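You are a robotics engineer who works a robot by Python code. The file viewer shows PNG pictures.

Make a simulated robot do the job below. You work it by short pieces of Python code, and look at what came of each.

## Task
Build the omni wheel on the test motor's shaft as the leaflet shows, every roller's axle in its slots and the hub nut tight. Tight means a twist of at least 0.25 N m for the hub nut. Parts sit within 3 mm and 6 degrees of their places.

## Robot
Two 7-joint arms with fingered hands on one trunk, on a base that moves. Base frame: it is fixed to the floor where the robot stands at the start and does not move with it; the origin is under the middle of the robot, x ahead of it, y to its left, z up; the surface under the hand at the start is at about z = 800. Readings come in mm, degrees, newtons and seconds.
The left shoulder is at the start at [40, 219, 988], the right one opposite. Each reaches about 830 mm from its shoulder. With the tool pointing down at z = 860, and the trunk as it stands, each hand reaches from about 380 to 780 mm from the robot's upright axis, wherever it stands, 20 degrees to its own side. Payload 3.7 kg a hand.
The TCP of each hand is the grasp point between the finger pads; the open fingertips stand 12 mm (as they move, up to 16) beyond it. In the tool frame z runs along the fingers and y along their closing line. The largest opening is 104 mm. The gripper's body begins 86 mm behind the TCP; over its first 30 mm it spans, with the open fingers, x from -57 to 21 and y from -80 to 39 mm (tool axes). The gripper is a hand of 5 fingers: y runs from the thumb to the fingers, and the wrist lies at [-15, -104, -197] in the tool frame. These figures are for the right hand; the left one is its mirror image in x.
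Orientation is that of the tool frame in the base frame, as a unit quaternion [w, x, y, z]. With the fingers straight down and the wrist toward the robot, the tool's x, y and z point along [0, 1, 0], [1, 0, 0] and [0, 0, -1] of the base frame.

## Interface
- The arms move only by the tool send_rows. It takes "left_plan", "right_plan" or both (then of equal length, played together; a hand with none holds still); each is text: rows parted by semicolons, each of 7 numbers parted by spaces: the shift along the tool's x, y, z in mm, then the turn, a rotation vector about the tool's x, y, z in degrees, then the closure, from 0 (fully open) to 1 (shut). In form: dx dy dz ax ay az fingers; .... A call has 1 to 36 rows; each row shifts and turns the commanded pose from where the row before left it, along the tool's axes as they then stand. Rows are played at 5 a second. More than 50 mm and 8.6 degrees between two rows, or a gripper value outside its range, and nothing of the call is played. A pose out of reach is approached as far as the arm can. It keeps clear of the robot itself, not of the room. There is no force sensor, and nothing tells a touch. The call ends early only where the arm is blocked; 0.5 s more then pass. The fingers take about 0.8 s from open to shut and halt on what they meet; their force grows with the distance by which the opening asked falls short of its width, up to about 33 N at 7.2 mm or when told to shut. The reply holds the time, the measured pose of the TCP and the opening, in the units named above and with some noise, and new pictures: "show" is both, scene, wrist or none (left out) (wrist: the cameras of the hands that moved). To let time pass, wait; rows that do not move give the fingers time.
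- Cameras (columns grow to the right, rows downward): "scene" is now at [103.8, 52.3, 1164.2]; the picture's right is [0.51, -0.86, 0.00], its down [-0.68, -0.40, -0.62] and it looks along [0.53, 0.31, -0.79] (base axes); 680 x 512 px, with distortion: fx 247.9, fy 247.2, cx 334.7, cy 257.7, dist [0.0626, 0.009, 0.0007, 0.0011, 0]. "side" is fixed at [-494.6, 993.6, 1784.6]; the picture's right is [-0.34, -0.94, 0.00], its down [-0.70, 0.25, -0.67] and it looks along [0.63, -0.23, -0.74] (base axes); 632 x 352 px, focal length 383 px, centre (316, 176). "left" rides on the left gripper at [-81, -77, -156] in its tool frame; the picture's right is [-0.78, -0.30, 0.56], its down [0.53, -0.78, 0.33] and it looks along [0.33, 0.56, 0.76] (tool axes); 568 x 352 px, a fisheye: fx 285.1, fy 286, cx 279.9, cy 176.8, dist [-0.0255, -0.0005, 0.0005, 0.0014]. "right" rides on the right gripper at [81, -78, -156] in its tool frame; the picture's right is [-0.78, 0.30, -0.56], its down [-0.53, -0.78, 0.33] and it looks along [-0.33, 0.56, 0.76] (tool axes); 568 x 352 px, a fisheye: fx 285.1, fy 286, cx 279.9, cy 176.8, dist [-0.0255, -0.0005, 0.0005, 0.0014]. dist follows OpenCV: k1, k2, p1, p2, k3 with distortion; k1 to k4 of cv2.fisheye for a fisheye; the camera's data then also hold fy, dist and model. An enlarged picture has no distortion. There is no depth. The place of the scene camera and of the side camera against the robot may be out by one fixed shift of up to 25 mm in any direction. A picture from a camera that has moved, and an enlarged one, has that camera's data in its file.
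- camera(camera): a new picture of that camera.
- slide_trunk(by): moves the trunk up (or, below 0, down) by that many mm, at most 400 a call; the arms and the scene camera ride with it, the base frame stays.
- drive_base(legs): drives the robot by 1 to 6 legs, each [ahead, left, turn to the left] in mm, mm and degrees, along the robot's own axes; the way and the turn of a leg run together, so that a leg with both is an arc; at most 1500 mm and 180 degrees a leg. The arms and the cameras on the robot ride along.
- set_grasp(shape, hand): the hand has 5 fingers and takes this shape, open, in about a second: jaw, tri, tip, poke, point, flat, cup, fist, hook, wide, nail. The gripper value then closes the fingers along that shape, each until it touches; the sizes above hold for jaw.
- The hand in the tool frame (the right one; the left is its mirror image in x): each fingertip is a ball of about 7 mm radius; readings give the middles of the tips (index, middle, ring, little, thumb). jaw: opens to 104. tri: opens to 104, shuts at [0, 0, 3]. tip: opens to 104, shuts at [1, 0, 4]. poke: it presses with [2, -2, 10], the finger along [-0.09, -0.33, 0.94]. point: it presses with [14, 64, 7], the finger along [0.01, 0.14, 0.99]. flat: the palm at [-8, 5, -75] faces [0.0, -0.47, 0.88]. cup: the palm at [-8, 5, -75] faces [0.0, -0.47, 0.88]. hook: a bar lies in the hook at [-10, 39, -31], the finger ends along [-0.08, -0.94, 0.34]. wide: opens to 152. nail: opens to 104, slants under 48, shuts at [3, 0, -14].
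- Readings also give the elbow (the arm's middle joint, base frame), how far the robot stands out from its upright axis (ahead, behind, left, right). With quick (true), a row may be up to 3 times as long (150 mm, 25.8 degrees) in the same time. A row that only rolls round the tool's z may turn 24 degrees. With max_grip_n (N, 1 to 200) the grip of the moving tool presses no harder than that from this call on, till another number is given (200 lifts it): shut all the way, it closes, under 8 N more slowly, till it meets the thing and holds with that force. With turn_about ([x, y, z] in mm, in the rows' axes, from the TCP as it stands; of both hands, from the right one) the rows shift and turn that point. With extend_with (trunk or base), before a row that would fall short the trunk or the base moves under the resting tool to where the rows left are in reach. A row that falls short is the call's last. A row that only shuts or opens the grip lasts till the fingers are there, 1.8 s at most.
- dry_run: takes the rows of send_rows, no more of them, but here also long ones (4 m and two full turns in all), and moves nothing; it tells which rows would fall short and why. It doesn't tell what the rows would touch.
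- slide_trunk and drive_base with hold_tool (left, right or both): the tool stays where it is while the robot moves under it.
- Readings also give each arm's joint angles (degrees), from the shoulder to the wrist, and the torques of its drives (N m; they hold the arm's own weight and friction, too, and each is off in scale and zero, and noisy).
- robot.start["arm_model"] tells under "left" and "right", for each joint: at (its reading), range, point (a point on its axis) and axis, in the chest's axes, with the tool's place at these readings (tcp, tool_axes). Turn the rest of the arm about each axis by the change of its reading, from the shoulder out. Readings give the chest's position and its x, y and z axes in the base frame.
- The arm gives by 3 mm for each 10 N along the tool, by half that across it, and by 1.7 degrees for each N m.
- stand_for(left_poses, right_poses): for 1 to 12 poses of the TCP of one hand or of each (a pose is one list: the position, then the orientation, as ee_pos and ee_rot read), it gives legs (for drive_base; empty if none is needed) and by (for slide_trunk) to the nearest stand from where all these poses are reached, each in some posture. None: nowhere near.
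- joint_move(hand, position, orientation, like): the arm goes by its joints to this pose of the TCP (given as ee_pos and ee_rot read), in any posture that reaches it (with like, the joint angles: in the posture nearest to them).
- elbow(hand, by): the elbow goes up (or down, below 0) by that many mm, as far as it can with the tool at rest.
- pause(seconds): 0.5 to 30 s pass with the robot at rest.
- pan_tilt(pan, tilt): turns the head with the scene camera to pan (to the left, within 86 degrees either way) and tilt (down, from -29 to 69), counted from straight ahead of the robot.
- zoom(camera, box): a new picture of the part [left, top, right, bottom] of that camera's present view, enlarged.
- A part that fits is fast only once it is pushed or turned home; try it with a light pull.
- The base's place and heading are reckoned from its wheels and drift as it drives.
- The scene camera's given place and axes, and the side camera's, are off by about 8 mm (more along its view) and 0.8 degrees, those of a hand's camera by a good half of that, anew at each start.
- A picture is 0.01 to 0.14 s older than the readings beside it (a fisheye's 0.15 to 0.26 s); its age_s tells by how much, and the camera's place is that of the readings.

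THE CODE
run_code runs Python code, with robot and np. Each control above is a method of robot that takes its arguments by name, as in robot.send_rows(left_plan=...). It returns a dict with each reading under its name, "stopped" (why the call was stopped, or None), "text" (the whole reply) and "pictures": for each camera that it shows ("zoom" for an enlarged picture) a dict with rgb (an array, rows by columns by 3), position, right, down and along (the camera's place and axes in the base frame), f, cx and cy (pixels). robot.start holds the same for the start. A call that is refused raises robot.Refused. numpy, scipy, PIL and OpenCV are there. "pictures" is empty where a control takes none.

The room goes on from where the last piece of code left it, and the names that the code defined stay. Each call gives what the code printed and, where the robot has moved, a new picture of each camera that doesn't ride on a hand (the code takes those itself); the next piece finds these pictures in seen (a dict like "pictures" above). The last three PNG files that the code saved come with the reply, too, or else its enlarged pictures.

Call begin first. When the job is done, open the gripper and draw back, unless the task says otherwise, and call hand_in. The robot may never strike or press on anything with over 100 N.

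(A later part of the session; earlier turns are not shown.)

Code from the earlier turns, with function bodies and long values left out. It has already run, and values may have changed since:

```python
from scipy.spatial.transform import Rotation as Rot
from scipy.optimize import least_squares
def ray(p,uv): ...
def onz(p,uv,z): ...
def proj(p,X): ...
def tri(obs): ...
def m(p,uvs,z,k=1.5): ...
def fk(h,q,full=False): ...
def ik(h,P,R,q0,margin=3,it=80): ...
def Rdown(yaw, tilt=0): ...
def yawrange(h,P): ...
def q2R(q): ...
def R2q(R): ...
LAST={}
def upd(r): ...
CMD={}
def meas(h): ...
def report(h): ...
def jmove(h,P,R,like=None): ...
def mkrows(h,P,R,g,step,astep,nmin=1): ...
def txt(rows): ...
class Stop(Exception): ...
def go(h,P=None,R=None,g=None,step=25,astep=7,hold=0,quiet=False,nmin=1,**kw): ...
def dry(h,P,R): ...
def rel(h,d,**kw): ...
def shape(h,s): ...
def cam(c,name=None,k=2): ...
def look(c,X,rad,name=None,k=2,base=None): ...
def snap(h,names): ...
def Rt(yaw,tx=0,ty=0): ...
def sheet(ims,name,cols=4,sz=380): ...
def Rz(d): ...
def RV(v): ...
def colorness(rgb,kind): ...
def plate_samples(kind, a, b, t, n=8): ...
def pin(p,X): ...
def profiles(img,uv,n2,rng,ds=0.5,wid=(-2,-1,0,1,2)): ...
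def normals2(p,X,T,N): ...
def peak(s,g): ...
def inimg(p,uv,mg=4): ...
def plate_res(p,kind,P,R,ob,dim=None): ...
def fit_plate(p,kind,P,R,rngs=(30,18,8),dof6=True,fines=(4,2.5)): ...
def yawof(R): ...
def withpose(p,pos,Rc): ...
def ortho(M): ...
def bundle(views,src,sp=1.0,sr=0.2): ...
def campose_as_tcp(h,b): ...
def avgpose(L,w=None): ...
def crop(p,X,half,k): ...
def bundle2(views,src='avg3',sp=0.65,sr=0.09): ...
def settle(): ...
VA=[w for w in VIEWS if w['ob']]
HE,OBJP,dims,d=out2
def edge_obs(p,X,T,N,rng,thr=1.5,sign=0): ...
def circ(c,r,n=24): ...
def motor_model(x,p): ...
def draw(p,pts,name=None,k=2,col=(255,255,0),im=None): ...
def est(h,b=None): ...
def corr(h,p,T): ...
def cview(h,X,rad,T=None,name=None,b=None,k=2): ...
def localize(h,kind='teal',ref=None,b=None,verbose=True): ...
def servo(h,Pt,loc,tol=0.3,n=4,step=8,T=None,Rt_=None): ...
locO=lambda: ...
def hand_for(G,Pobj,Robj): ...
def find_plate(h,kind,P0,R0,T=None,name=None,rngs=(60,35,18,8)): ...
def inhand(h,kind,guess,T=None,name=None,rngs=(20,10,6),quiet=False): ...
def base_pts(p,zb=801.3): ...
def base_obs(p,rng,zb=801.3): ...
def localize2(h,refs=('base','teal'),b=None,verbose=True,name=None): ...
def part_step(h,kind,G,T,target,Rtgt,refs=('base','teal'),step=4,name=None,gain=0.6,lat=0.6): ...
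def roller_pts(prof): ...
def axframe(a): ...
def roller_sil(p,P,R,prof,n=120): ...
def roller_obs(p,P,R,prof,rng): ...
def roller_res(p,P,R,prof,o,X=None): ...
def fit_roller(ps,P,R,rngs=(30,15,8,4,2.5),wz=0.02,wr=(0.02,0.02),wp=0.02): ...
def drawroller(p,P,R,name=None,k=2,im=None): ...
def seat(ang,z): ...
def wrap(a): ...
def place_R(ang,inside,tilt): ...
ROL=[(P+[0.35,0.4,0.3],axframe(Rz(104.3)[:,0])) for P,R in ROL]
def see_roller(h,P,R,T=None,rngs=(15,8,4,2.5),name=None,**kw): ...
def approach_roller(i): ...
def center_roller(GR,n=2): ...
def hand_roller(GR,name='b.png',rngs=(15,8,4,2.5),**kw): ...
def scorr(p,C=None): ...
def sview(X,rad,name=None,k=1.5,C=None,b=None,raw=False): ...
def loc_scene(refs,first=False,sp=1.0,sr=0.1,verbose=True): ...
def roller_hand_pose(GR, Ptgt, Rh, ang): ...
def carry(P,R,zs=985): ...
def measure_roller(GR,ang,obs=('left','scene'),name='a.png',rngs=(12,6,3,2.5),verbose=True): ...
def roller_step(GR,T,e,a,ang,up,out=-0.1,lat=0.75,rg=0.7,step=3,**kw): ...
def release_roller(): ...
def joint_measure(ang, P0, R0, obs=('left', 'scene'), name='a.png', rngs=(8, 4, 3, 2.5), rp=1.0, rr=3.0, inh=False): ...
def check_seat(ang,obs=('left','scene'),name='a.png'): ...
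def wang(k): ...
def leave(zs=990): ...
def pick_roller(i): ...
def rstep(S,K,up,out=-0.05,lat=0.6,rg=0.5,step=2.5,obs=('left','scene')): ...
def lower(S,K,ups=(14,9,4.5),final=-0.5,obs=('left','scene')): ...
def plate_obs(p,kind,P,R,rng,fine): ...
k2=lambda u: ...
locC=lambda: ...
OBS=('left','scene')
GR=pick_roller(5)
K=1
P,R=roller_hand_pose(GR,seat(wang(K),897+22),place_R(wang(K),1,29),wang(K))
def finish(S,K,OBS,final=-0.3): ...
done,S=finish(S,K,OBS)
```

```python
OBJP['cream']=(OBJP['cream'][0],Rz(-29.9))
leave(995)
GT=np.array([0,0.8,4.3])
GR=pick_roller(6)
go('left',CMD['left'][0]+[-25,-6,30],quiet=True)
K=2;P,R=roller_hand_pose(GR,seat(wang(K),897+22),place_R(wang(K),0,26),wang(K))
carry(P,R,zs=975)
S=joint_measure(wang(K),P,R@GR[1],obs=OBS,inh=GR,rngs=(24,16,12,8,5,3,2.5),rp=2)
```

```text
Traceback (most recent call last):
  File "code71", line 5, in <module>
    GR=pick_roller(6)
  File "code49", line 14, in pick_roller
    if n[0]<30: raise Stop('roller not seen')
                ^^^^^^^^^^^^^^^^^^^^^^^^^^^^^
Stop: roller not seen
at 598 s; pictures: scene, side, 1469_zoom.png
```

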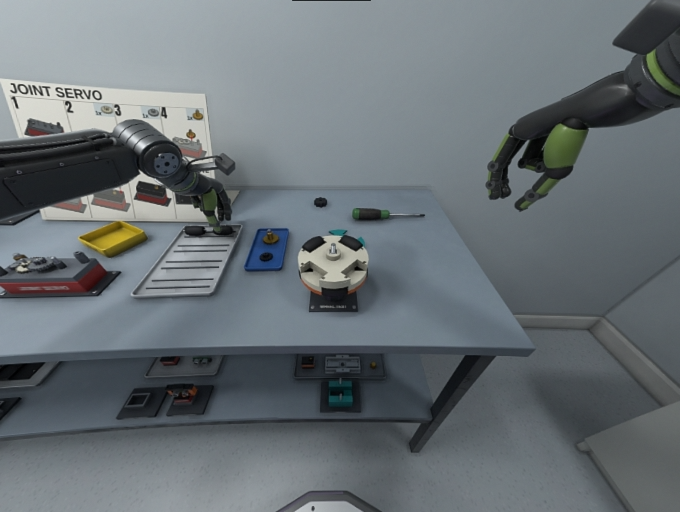

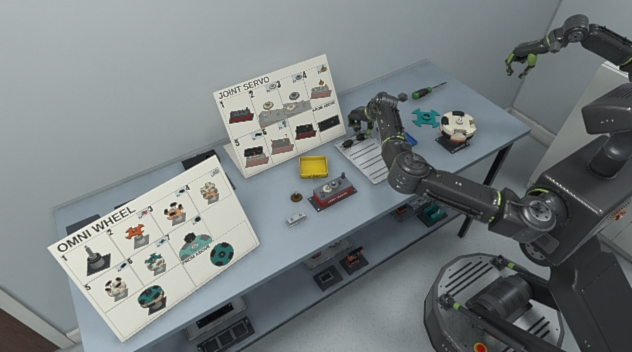

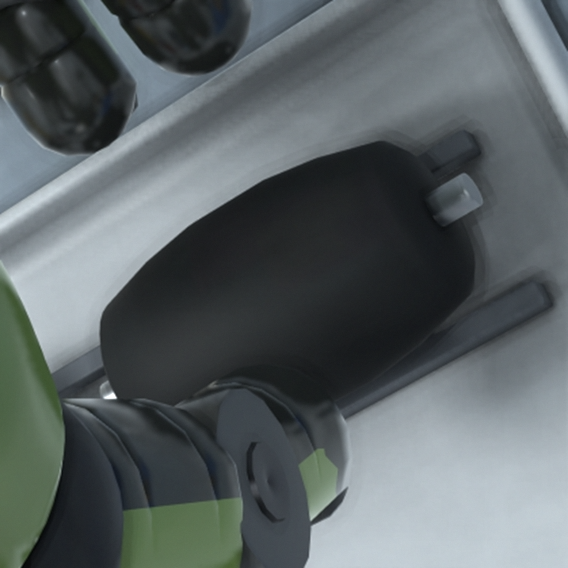

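```python
report('left')
Pm,Rm,n,T=see_roller('left',np.array([*ROL[6][0][:2],815.8]),ROL[6][1],wz=3,wr=(3,1.0),rngs=(36,24,15,8,4,2.5),name='a.png');print(Pm,yawof(Rm),n,ROL[6][0],T[0]-CMD['left'][0])
```

```text
left pos [448.7 465.9 838.9] dP [ 0.09 -1.23 -3.2 ] dR [ 0.07  0.09 -0.08] w 33.2 q [ 103.   40. -103.   72.   78.  -58.   40.] chest z 986.2
[445.56 466.33 816.32] 104.28459224895114 [59] [449.39 467.33 815.69] [ 0.22 -1.12 -2.99]
at 598 s; pictures: a.png
```

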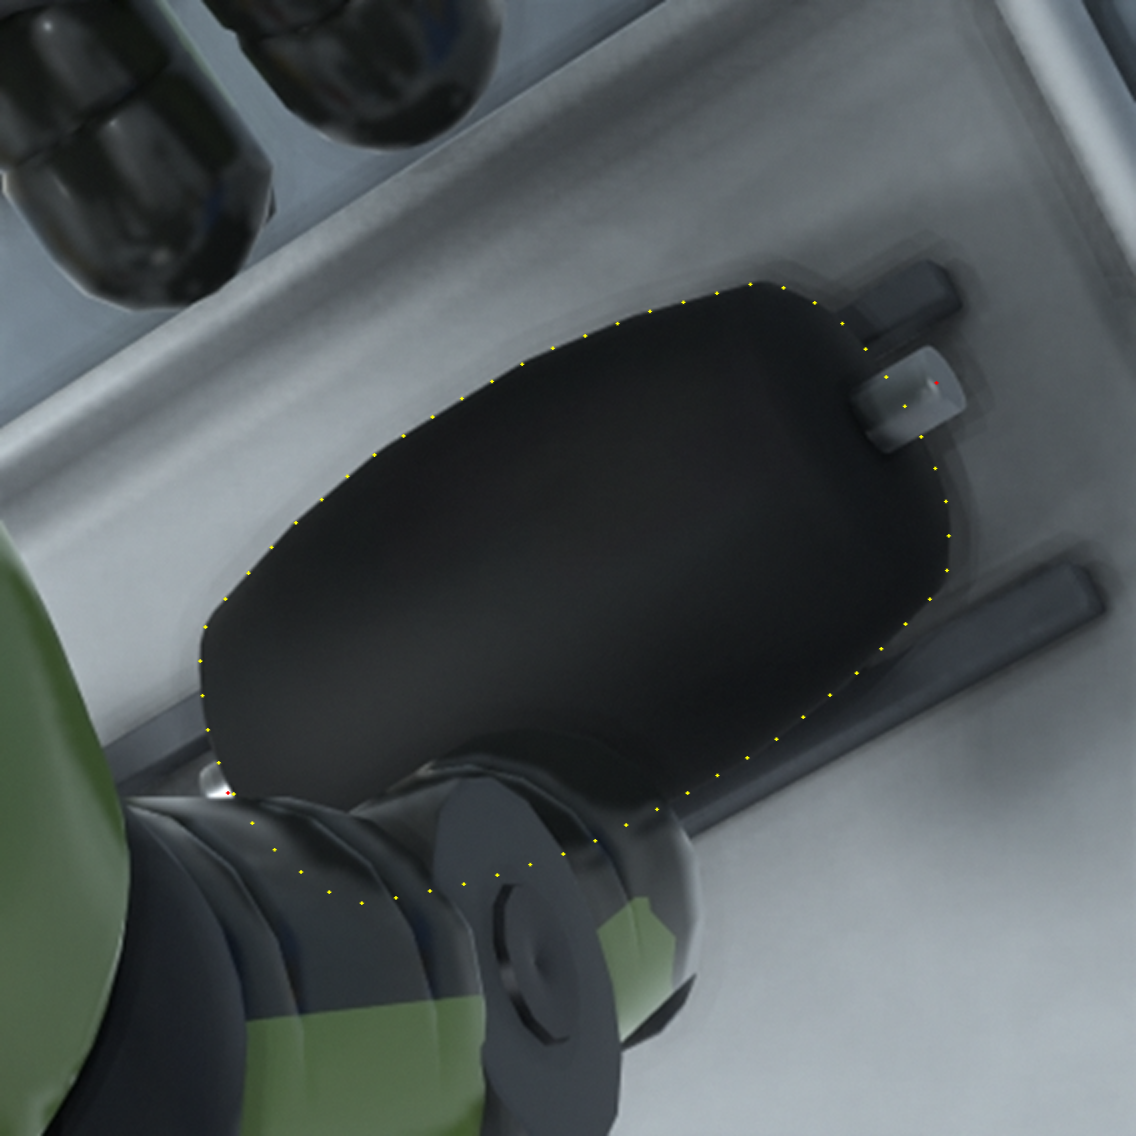

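```python
dd=np.array([445.56,466.33,815.8])-ROL[6][0]
for i in (6,7): ROL[i]=(ROL[i][0]+dd,ROL[i][1])
def pick_roller2(i,come=True):
    P,R=ROL[i];P=np.array([P[0],P[1],815.8]);Rh=Rdown(14.3);tgt=P-Rh@GT
    if come:
        c=CMD['left'][0];R0=CMD['left'][1]
        mid=np.array([c[0]*.4+tgt[0]*.6-25,c[1]*.4+tgt[1]*.6,985])
        go('left',mid,Rot.from_rotvec(Rot.from_matrix(Rh@R0.T).as_rotvec()*0.8).as_matrix()@R0,g=0.68,step=30,quiet=True)
        go('left',tgt+[-15,-4,110],Rh,step=30,quiet=True)
    go('left',tgt+[0,0,24],step=18,quiet=True);settle()
    Pm,Rm,n,T=see_roller('left',P,R,wz=3,wr=(3,1.0),rngs=(36,24,15,8,4,2.5))
    if n[0]<30: raise Stop('roller not seen')
    go('left',CMD['left'][0]+Pm-Rh@GT-T[0],step=5,quiet=True);settle()
    for k in range(3):
        Pm,Rm,n,T=see_roller('left',np.array([Pm[0],Pm[1],815.8]),R,wz=3,wr=(3,.3),rngs=(20,10,5,2.5),name='b.png')
        g=T[1].T@(Pm-T[0]);print(' roller in tool',g,n)
        if np.abs(g-GT).max()<0.9 or k==2 or n[0]<30: break
        go('left',CMD['left'][0]+T[1]@(g-GT)*0.7,step=3,quiet=True);settle()
    go('left',g=1.0,hold=3,max_grip_n=5,quiet=True)
    rel('left',[0,0,45],step=7,quiet=True);settle()
    GR=hand_roller((np.array([g[0],-0.2,g[2]]),T[1].T@Rm),wp=0.5,wr=(.1,.1),rngs=(20,10,5,2.5))
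    if not 17<LAST['left_width']<27: raise Stop('grip')
    go('left',CMD['left'][0]+[-25,-6,30],quiet=True)
    return GR
GR=pick_roller2(6,False)
K=2;P,R=roller_hand_pose(GR,seat(wang(K),897+22),place_R(wang(K),0,26),wang(K))
carry(P,R,zs=975)
S=joint_measure(wang(K),P,R@GR[1],obs=OBS,inh=GR,rngs=(24,16,12,8,5,3,2.5),rp=2)
```

```text
roller in tool [-1.73  0.25  4.12] [72]
 roller in tool [-1.58  1.45  3.81] [64]
 roller in tool [-0.05  0.58  4.04] [64]
roller in tool [-0.28  0.67  3.31] axis [-1.76  0.7 ] [52] w 22.2
left pos [270.3 181.7 918.7] dP [-2.75 -0.07 -2.98] dR [ 0.09  0.12 -0.16] w 20.4 q [106.  49. -92. 134.  52. -48.  62.] chest z 986.4
out 2.06 along 0.19 up 17.90 | yaw 1.19 pitch 0.27 [(34, 43), (40, 77)] plate [ 0.02 -0.05  0.11  0.13 -0.14  0.08] in tool [-0.52  0.7   3.65]
at 615 s; pictures: scene, side, b.png, a.png
```

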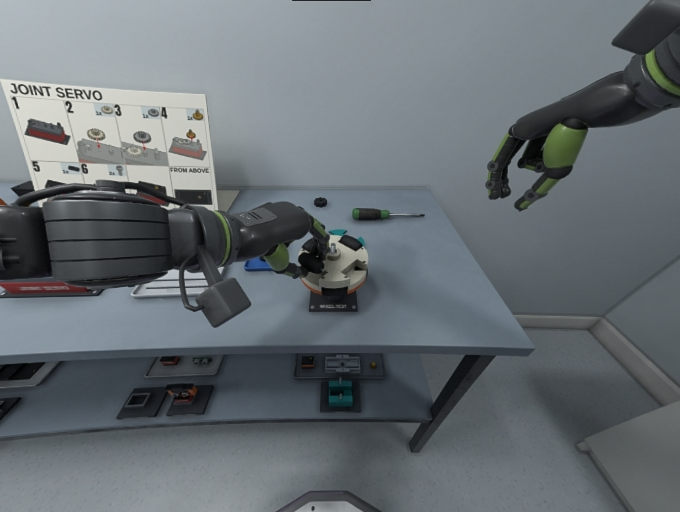

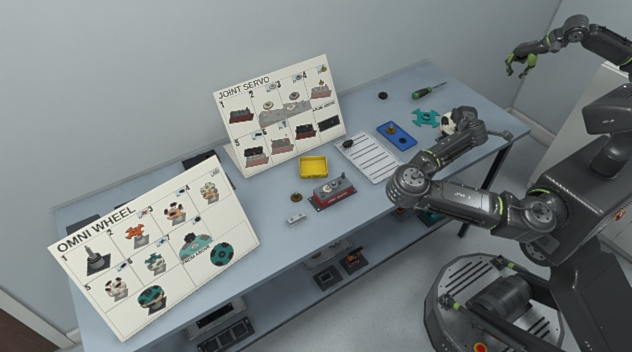

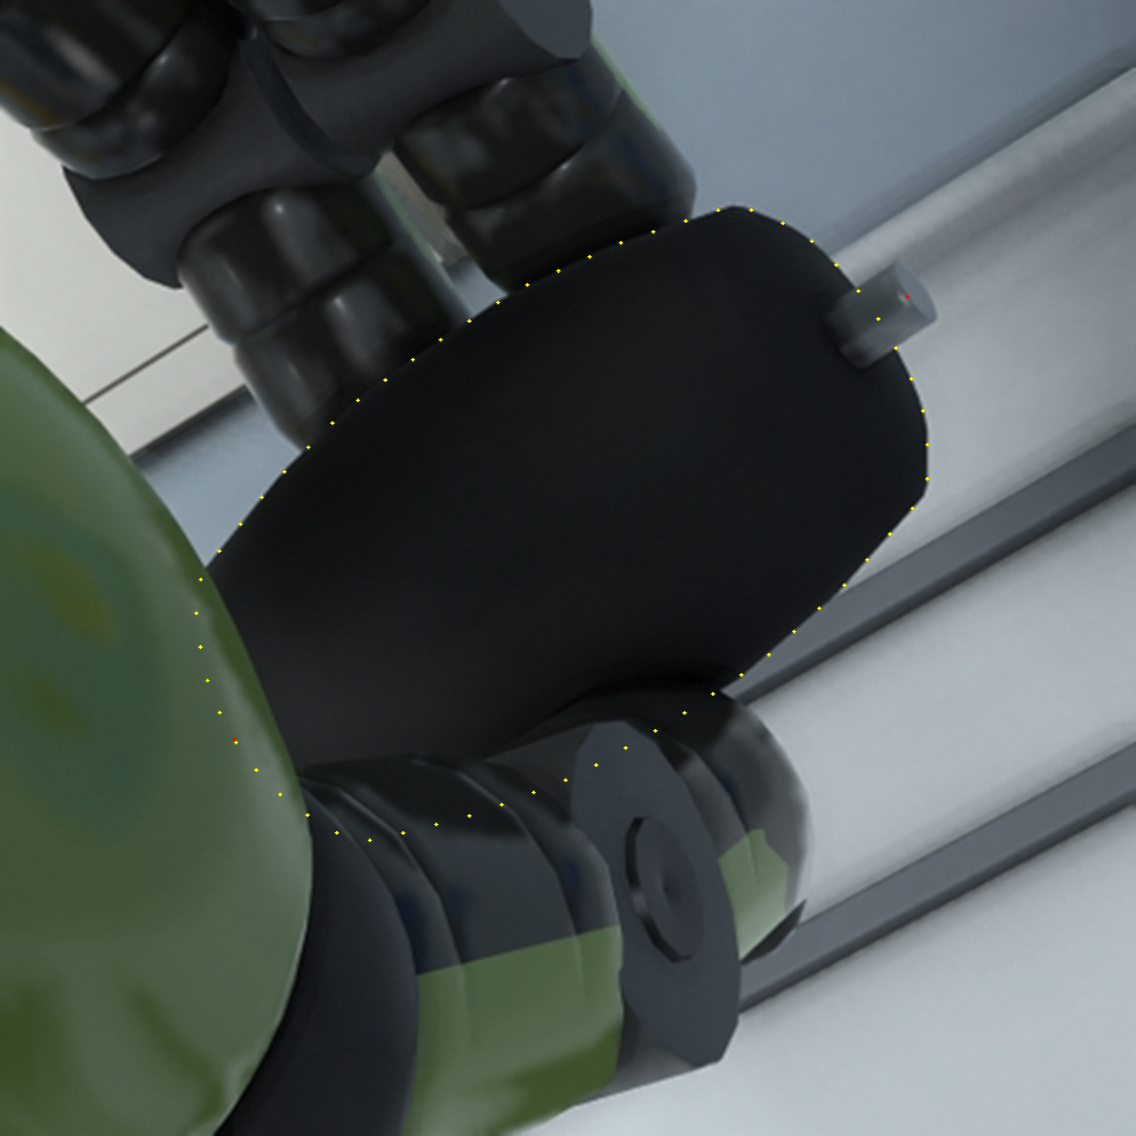

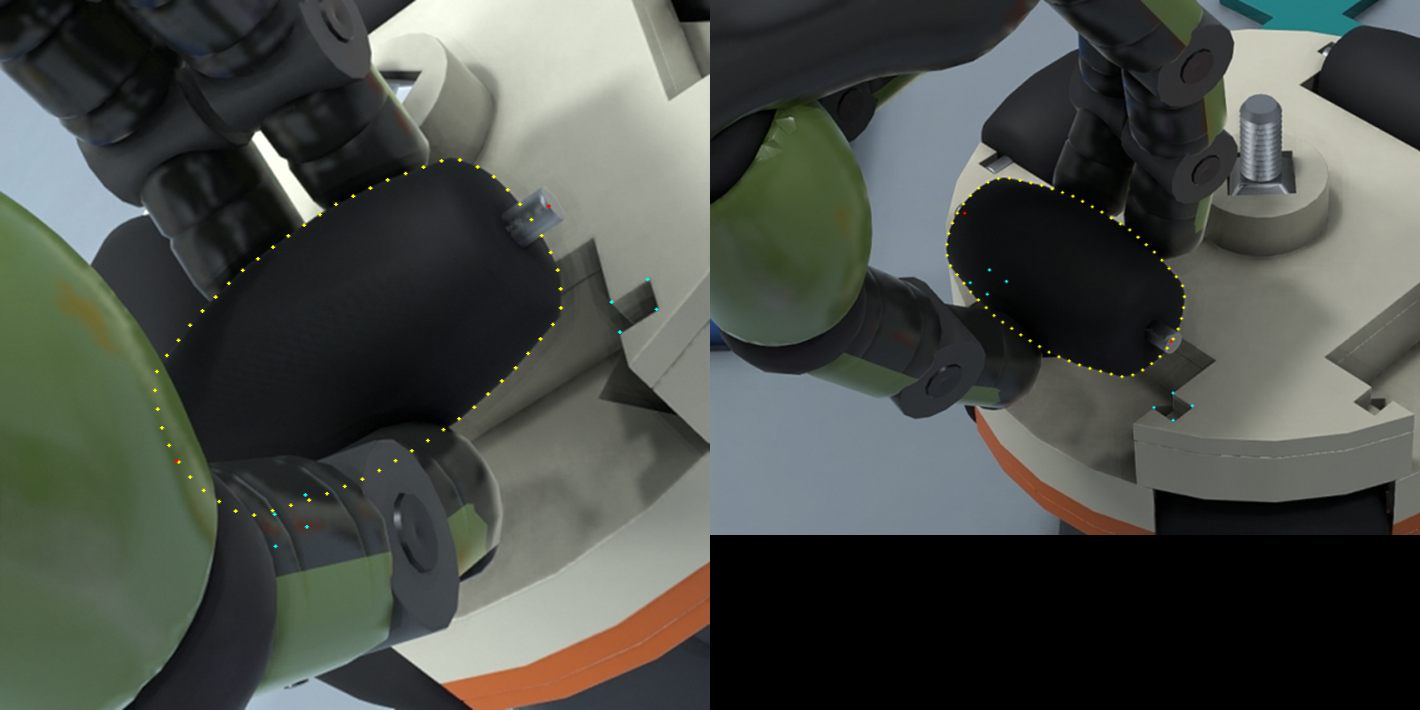

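```python
done,S=finish(S,K,OBS,final=0.0);print(done)
```

```text
out 0.19 along -0.38 up 15.33 | yaw 0.14 pitch -1.29 [(33, 36), (42, 77)] plate [ 0.03  0.01  0.03  0.16 -0.11  0.09] in tool [-0.38  0.68  3.46]
out 0.34 along -0.07 up 8.45 | yaw 0.23 pitch -1.06 [(32, 36), (43, 62)] plate [ 0.03 -0.03  0.1   0.12 -0.1   0.06] in tool [-0.3   0.77  3.65]
out 0.20 along 0.02 up 5.09 | yaw -0.32 pitch 0.59 [(33, 30), (43, 42)] plate [ 0.08 -0.06  0.02  0.16 -0.14  0.13] in tool [-0.52  0.77  3.64]
out -0.48 along -0.59 up 1.33 | yaw -0.56 pitch 0.32 [(33, 20), (44, 35)] plate [ 0.07 -0.01  0.02  0.15 -0.13  0.14] in tool [-0.52  0.99  3.66]
out -0.50 along -0.39 up 1.30 | yaw 0.04 pitch -0.42 [(33, 20), (45, 39)] plate [ 0.06 -0.03 -0.04  0.16 -0.13  0.08] in tool [-0.58  0.97  3.59]
out -0.52 along -0.39 up 1.28 | yaw 0.04 pitch -0.44 [(33, 20), (45, 39)] plate [ 0.06 -0.04 -0.05  0.14 -0.13  0.07] in tool [-0.56  1.02  3.65]
False
at 623 s; pictures: scene, side, a.png
```

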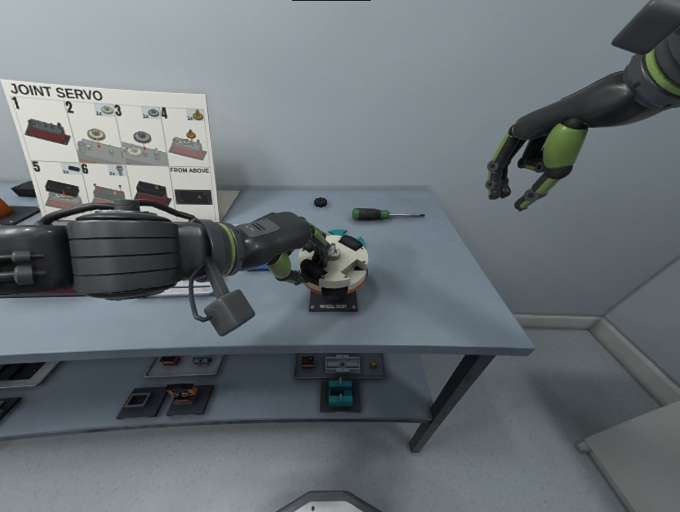

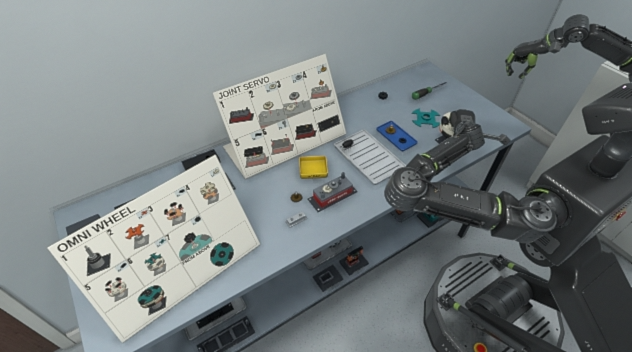

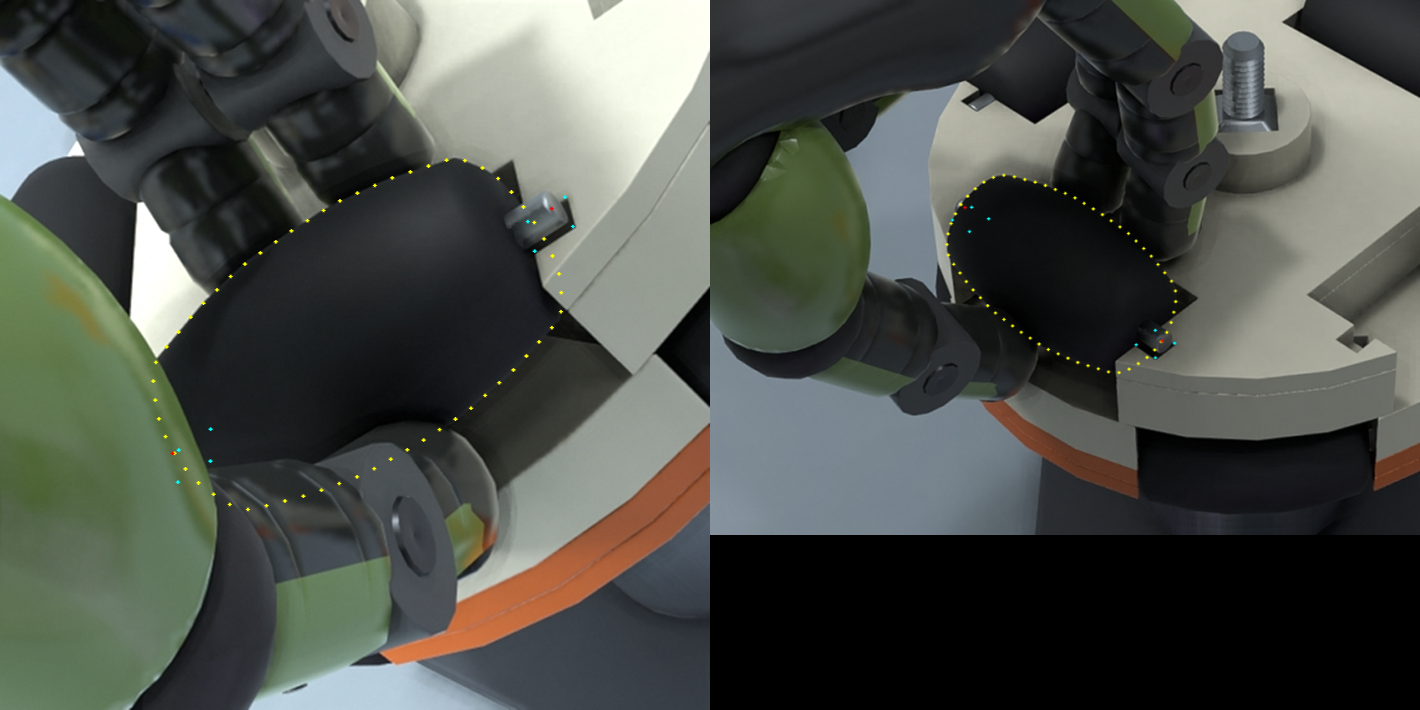

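```python
release_roller();Sx=check_seat(wang(K),obs=OBS,name='c.png')
```

```text
out 0.24 along -0.21 up -2.58 | yaw 0.71 pitch -0.45 [(52, 44), (57, 66)] plate [-0.03 -0.05  0.06  0.02 -0.03  0.07] in tool [ 0.14 -5.67 48.36]
at 627 s; pictures: scene, side, c.png
```

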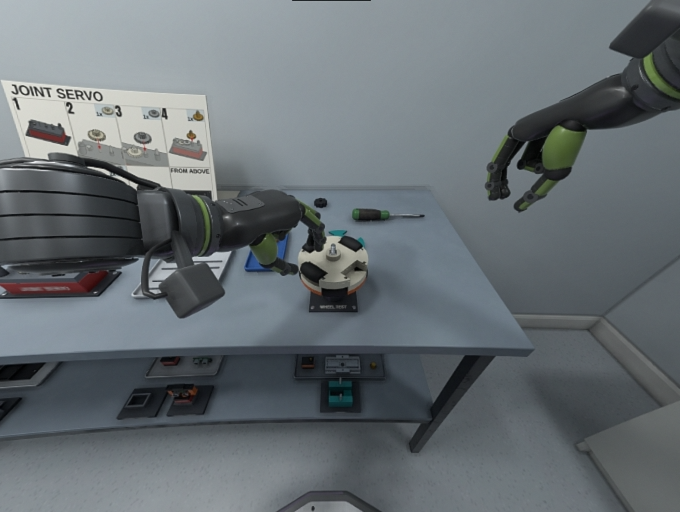

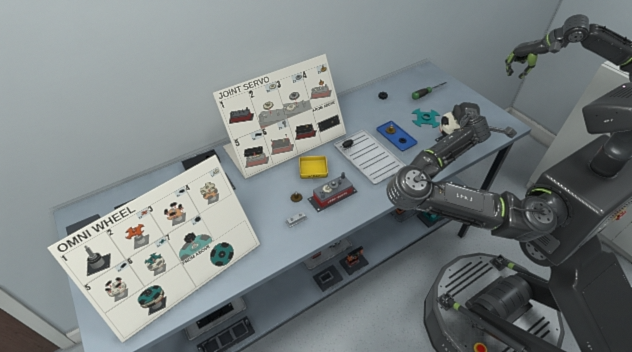

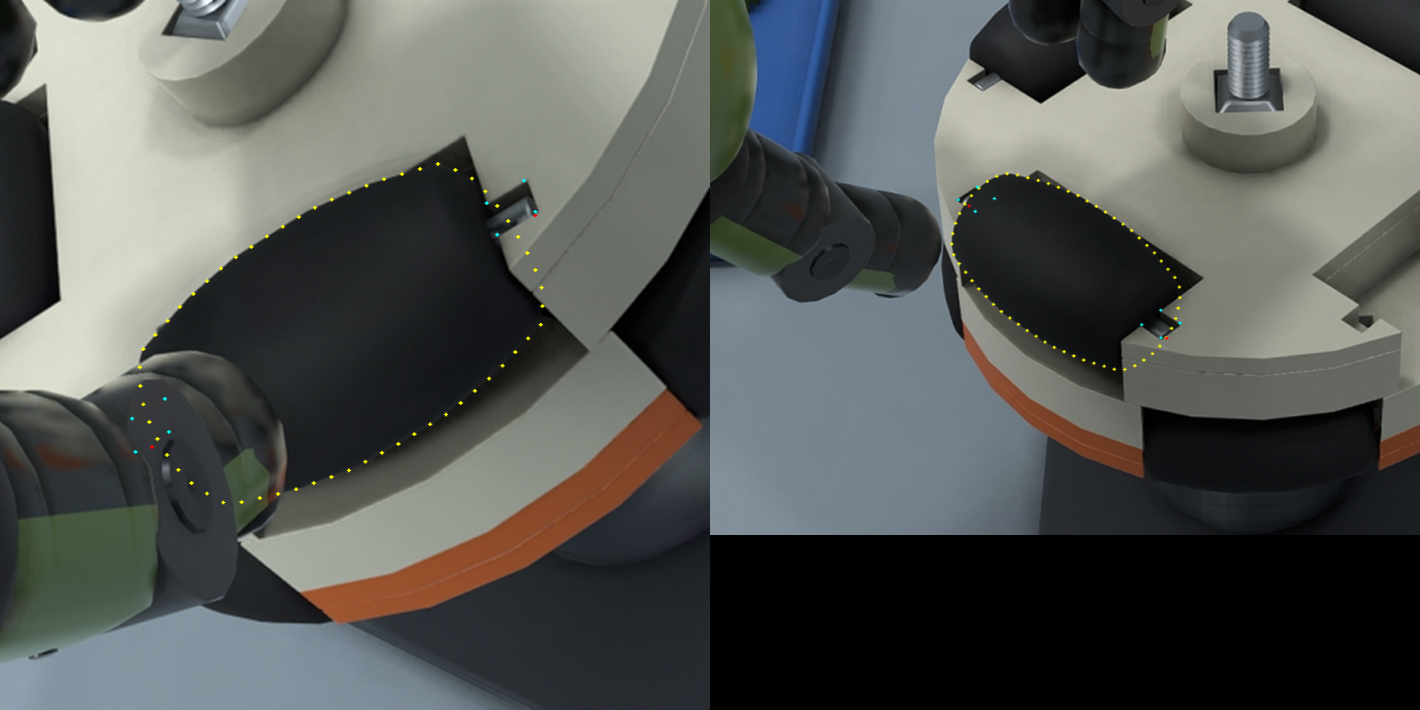

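```python
leave(995)
GT=np.array([0,0.8,4.7])
GR=pick_roller2(7)
K=3
go('left',[330,400,985],Rdown(-30),step=25,quiet=True)
for ins in (1,0):
    P,R=roller_hand_pose(GR,seat(wang(K),897),place_R(wang(K),ins,29),wang(K));print(dry('left',P,R)[:300])
```

```text
roller in tool [-0.44  2.55  4.43] [62]
 roller in tool [-0.09  1.92  4.2 ] [63]
 roller in tool [-0.17  1.35  5.43] [72]
roller in tool [-0.21  1.52  5.7 ] axis [-1.57  0.31] [54] w 20.8
every row is in reach
left fingertips at the last pose, as now bent (base frame): [[277.0, 104.0, 889.0], [291.0, 97.0, 888.0], [299.0, 77.0, 959.0], [309.0, 69.0, 963.0], [300.0, 128.0, 907.0]]
left hand would fall short: row 12 (row 12: the arm would meet the robot's body; short by 5.0 mm and 2.0 degrees; no clear posture reaches the last pose from here; it does with the base -100.0 mm ahead and 0.0 to the left; it does with the tool turned by [-13.0, 8.0, 0.0] degrees about the base axes
at 646 s; pictures: scene, side, b.png
```

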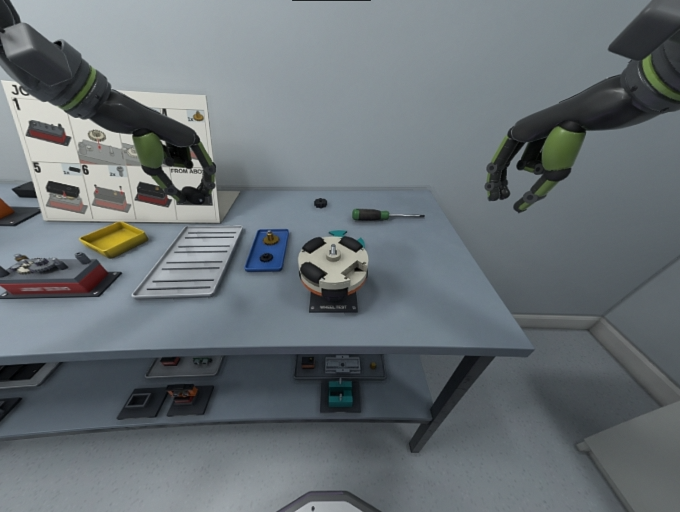

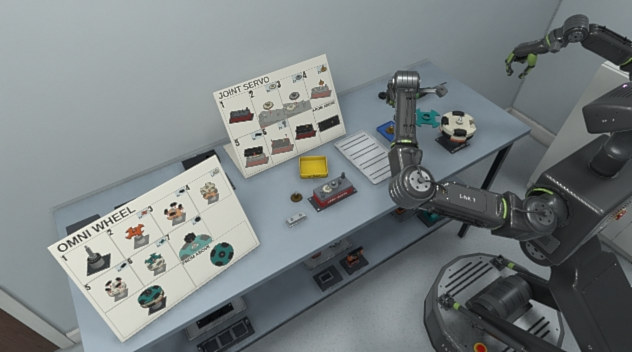

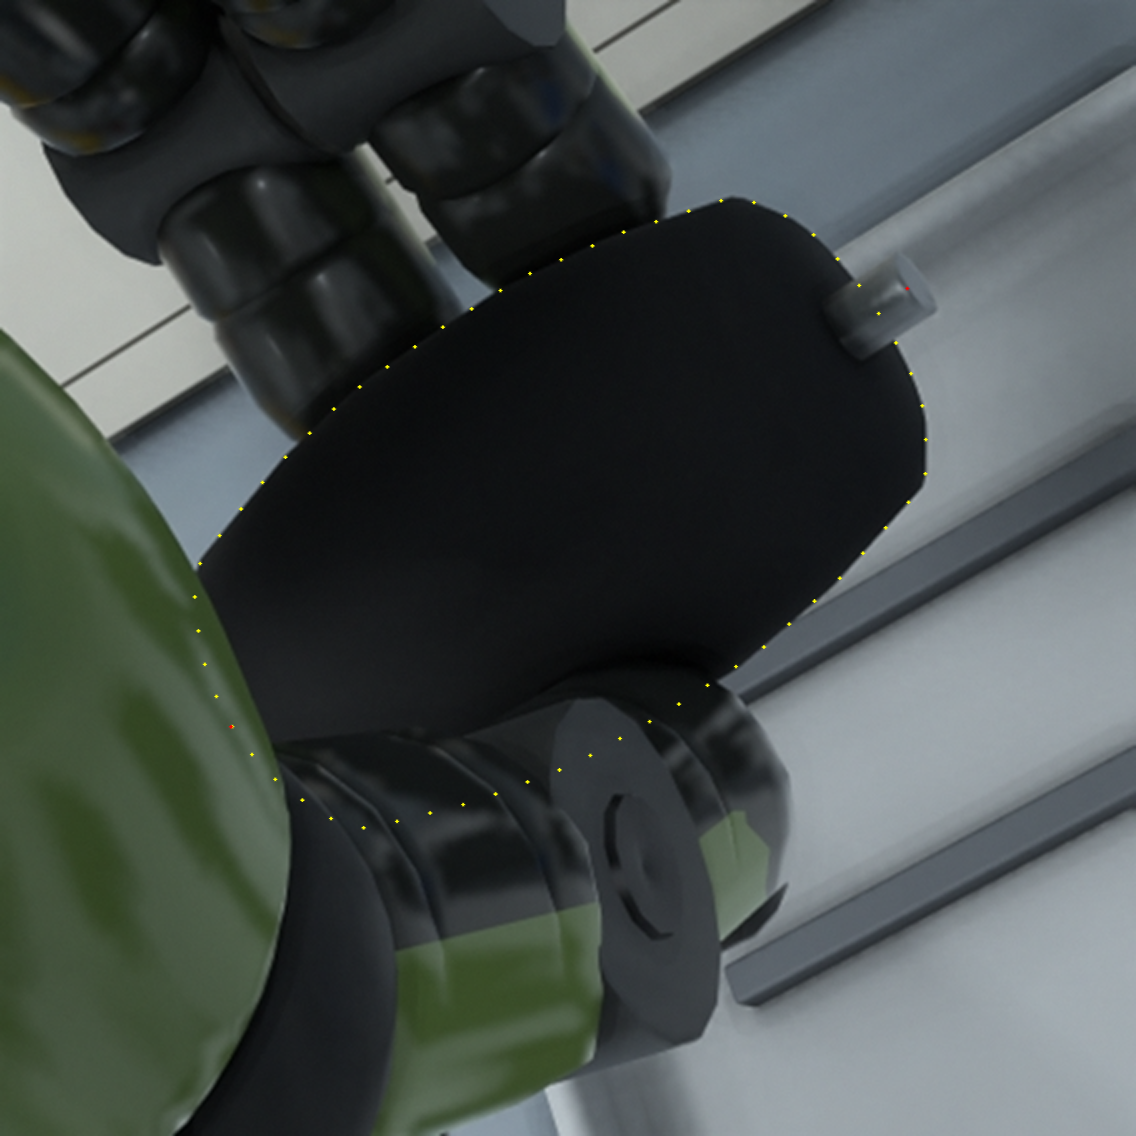

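```python
P,R=roller_hand_pose(GR,seat(wang(K),897+22),place_R(wang(K),1,27),wang(K))
carry(P,R,zs=980)
S=joint_measure(wang(K),P,R@GR[1],obs=OBS,inh=GR,rngs=(24,16,12,8,5,3,2.5),rp=2)
```

```text
left pos [292.4 112.  923.3] dP [ 0.15 -0.7  -1.47] dR [ 0.09  0.13 -0.29] w 21.8 q [109.   2. -87.  74. 117. -94. -60.] chest z 988.0
out -0.23 along 0.43 up 19.86 | yaw 0.03 pitch 0.09 [(42, 38), (35, 54)] plate [-0.09 -0.11  0.11  0.11 -0.05  0.06] in tool [0.12 0.95 4.83]
at 653 s; pictures: scene, side, a.png
```

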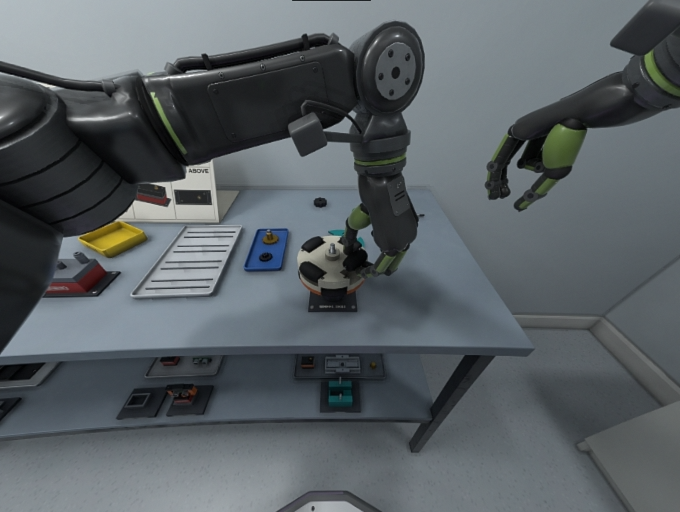

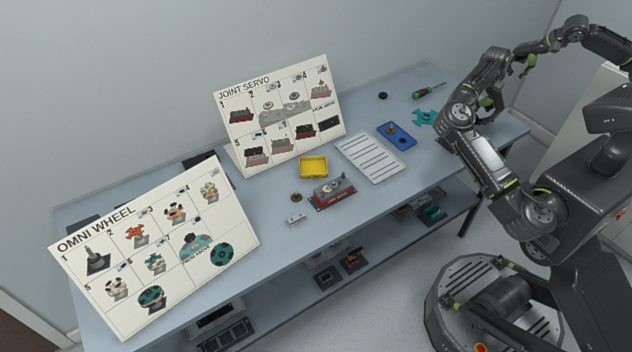

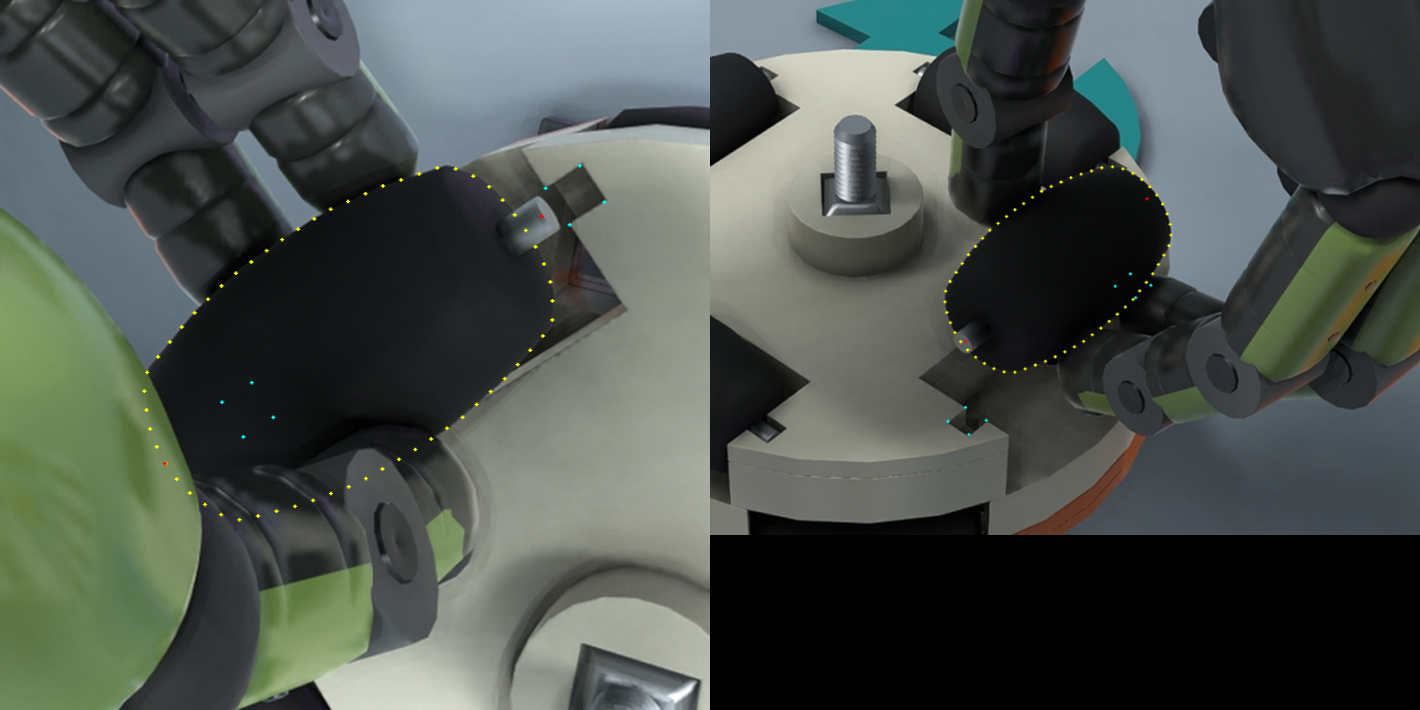

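```python
done,S=finish(S,K,OBS,final=-0.2);print(done)
```

```text
out 0.61 along -0.27 up 15.34 | yaw 0.01 pitch 0.03 [(42, 31), (39, 66)] plate [-0.12 -0.    0.06  0.08 -0.07  0.08] in tool [0.1  0.93 4.81]
out -0.47 along -0.72 up 8.38 | yaw -0.15 pitch 0.67 [(40, 28), (37, 49)] plate [ 0.03 -0.05  0.15  0.03 -0.04  0.07] in tool [-0.25  0.98  4.81]
out 0.16 along 0.29 up 5.22 | yaw -0.16 pitch 0.45 [(41, 26), (39, 54)] plate [-0.07 -0.01  0.01  0.04  0.01  0.08] in tool [0.03 1.04 4.98]
out -0.34 along -0.43 up -0.01 | yaw 0.12 pitch 0.07 [(43, 29), (39, 41)] plate [-0.07 -0.01  0.05  0.03 -0.08 -0.23] in tool [-0.46  0.76  5.18]
out 0.14 along -0.50 up -2.61 | yaw -0.18 pitch -0.14 [(47, 55), (53, 37)] plate [-0.09 -0.    0.07  0.03 -0.16 -0.27] in tool [-2.55  8.35 51.6 ]
True
at 664 s; pictures: scene, side, a.png, c.png
```

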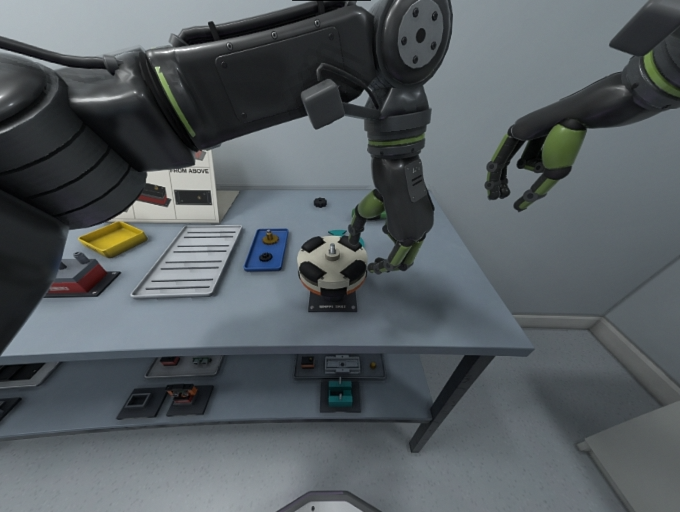

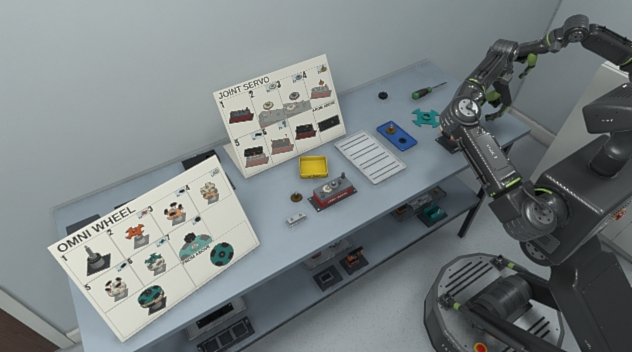

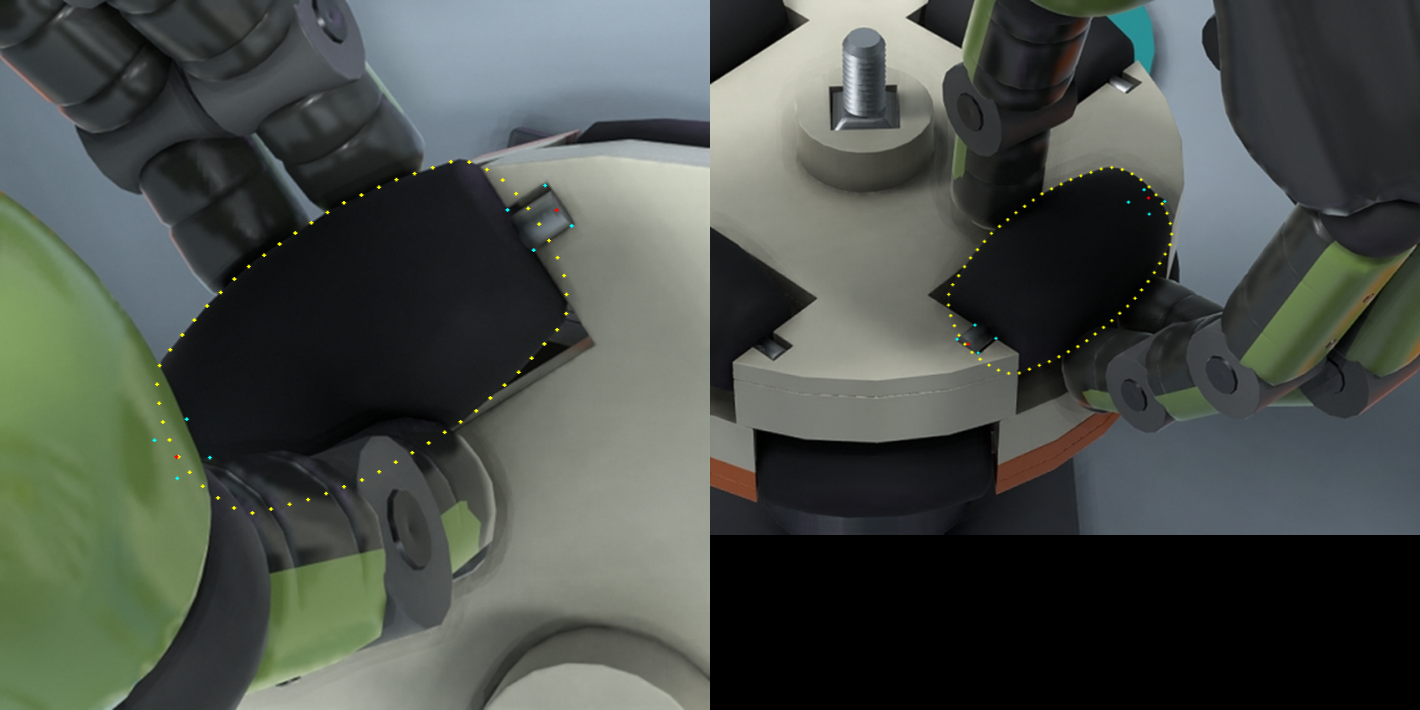

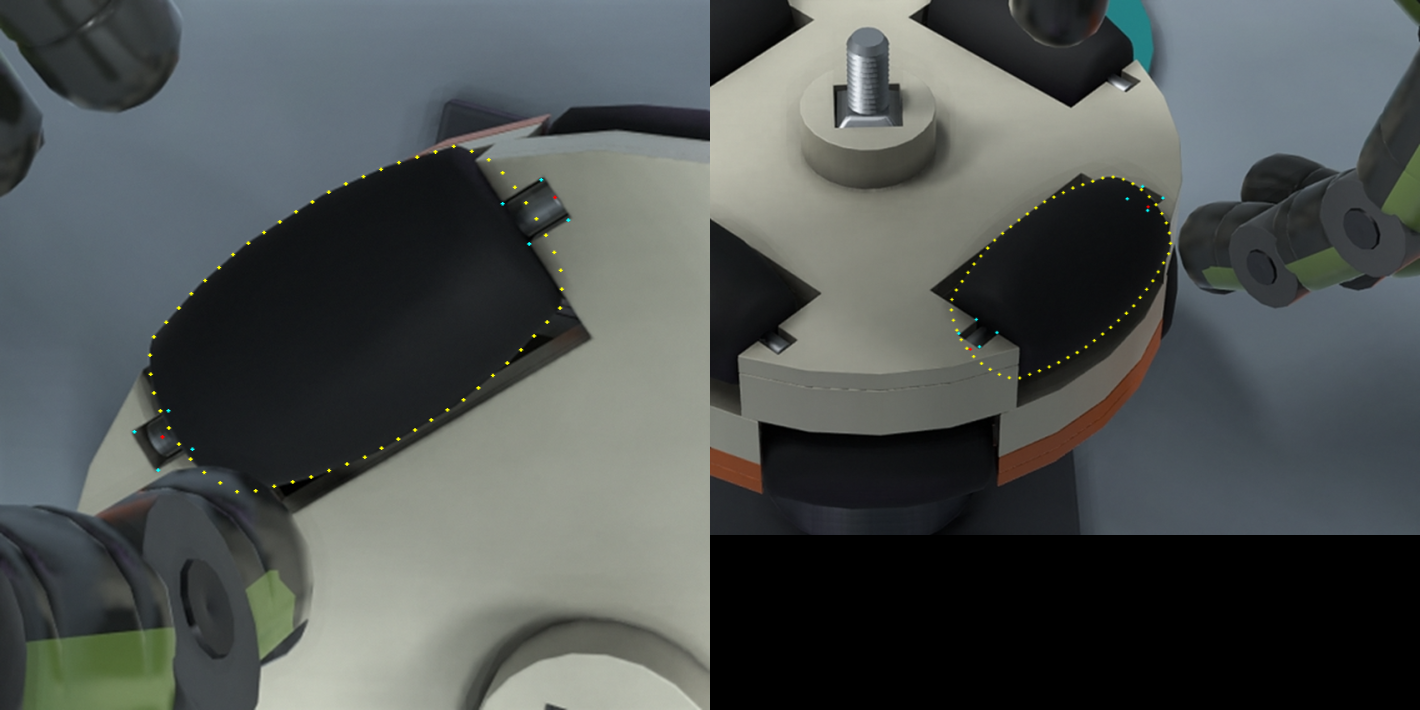

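```python
OBJP['cream']=(OBJP['cream'][0],Rz(-30.15))
leave(1010)
go('left',[300,300,1010],Rdown(-50),step=25,quiet=True)
go('left',[330,300,1010],Rdown(0),g=0.2,step=25,quiet=True);settle()
T=localize2('left',('cream','teal'));cview('left',OBJP['cream'][0],68,T,'a.png')
TV=[w['cp']['teal'] for w in VA if 'teal' in w['cp']]
Pt=OBJP['teal'][0];x=np.array([8.0,19.0,13.3])
for rng in (8,4,2.5):
    def mod(x): return [circ(Pt+[0,0,x[0]],x[1],32),circ(Pt+[0,0,x[0]],x[2],32)]
    O=[]
    for p in TV:
        o=[]
        for j,(X,Tn,N) in enumerate(mod(x)):
            e,n2,ok=edge_obs(p,X,Tn,N,rng,1.5,-1 if j==0 else 1);v=((p['position']-X)*N).sum(1)/np.linalg.norm(p['position']-Pt)
            o.append((e,n2,ok&((v>0.25) if j==0 else (v<-0.25))))
        O.append(o)
    f=lambda x:np.concatenate([(((pin(p,l[0])-e)*n2).sum(1))[ok] for p,o in zip(TV,O) for l,(e,n2,ok) in zip(mod(x),o)])
    s=least_squares(f,x,loss='cauchy',f_scale=0.4);x=s.x;print(x,len(s.fun),np.median(np.abs(s.fun)))
sheet([draw(p,np.concatenate([l[0] for l in mod(x)]),k=1) for p in TV[14:18]],'b.png',2,568)
```

```text
loc {'cream': 80, 'teal': 60} med 0.44 corr [ 0.09  0.48 -0.1   0.07 -0.07 -0.02] true-cmd [ 0.35  0.15 -1.28]
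[ 8.11 18.89 13.64] 463 0.10266298988954745
[ 8.11 18.89 13.64] 463 0.10028747528706133
[ 8.11 18.89 13.64] 463 0.10027840520169665
at 670 s; pictures: scene, side, a.png, b.png
```

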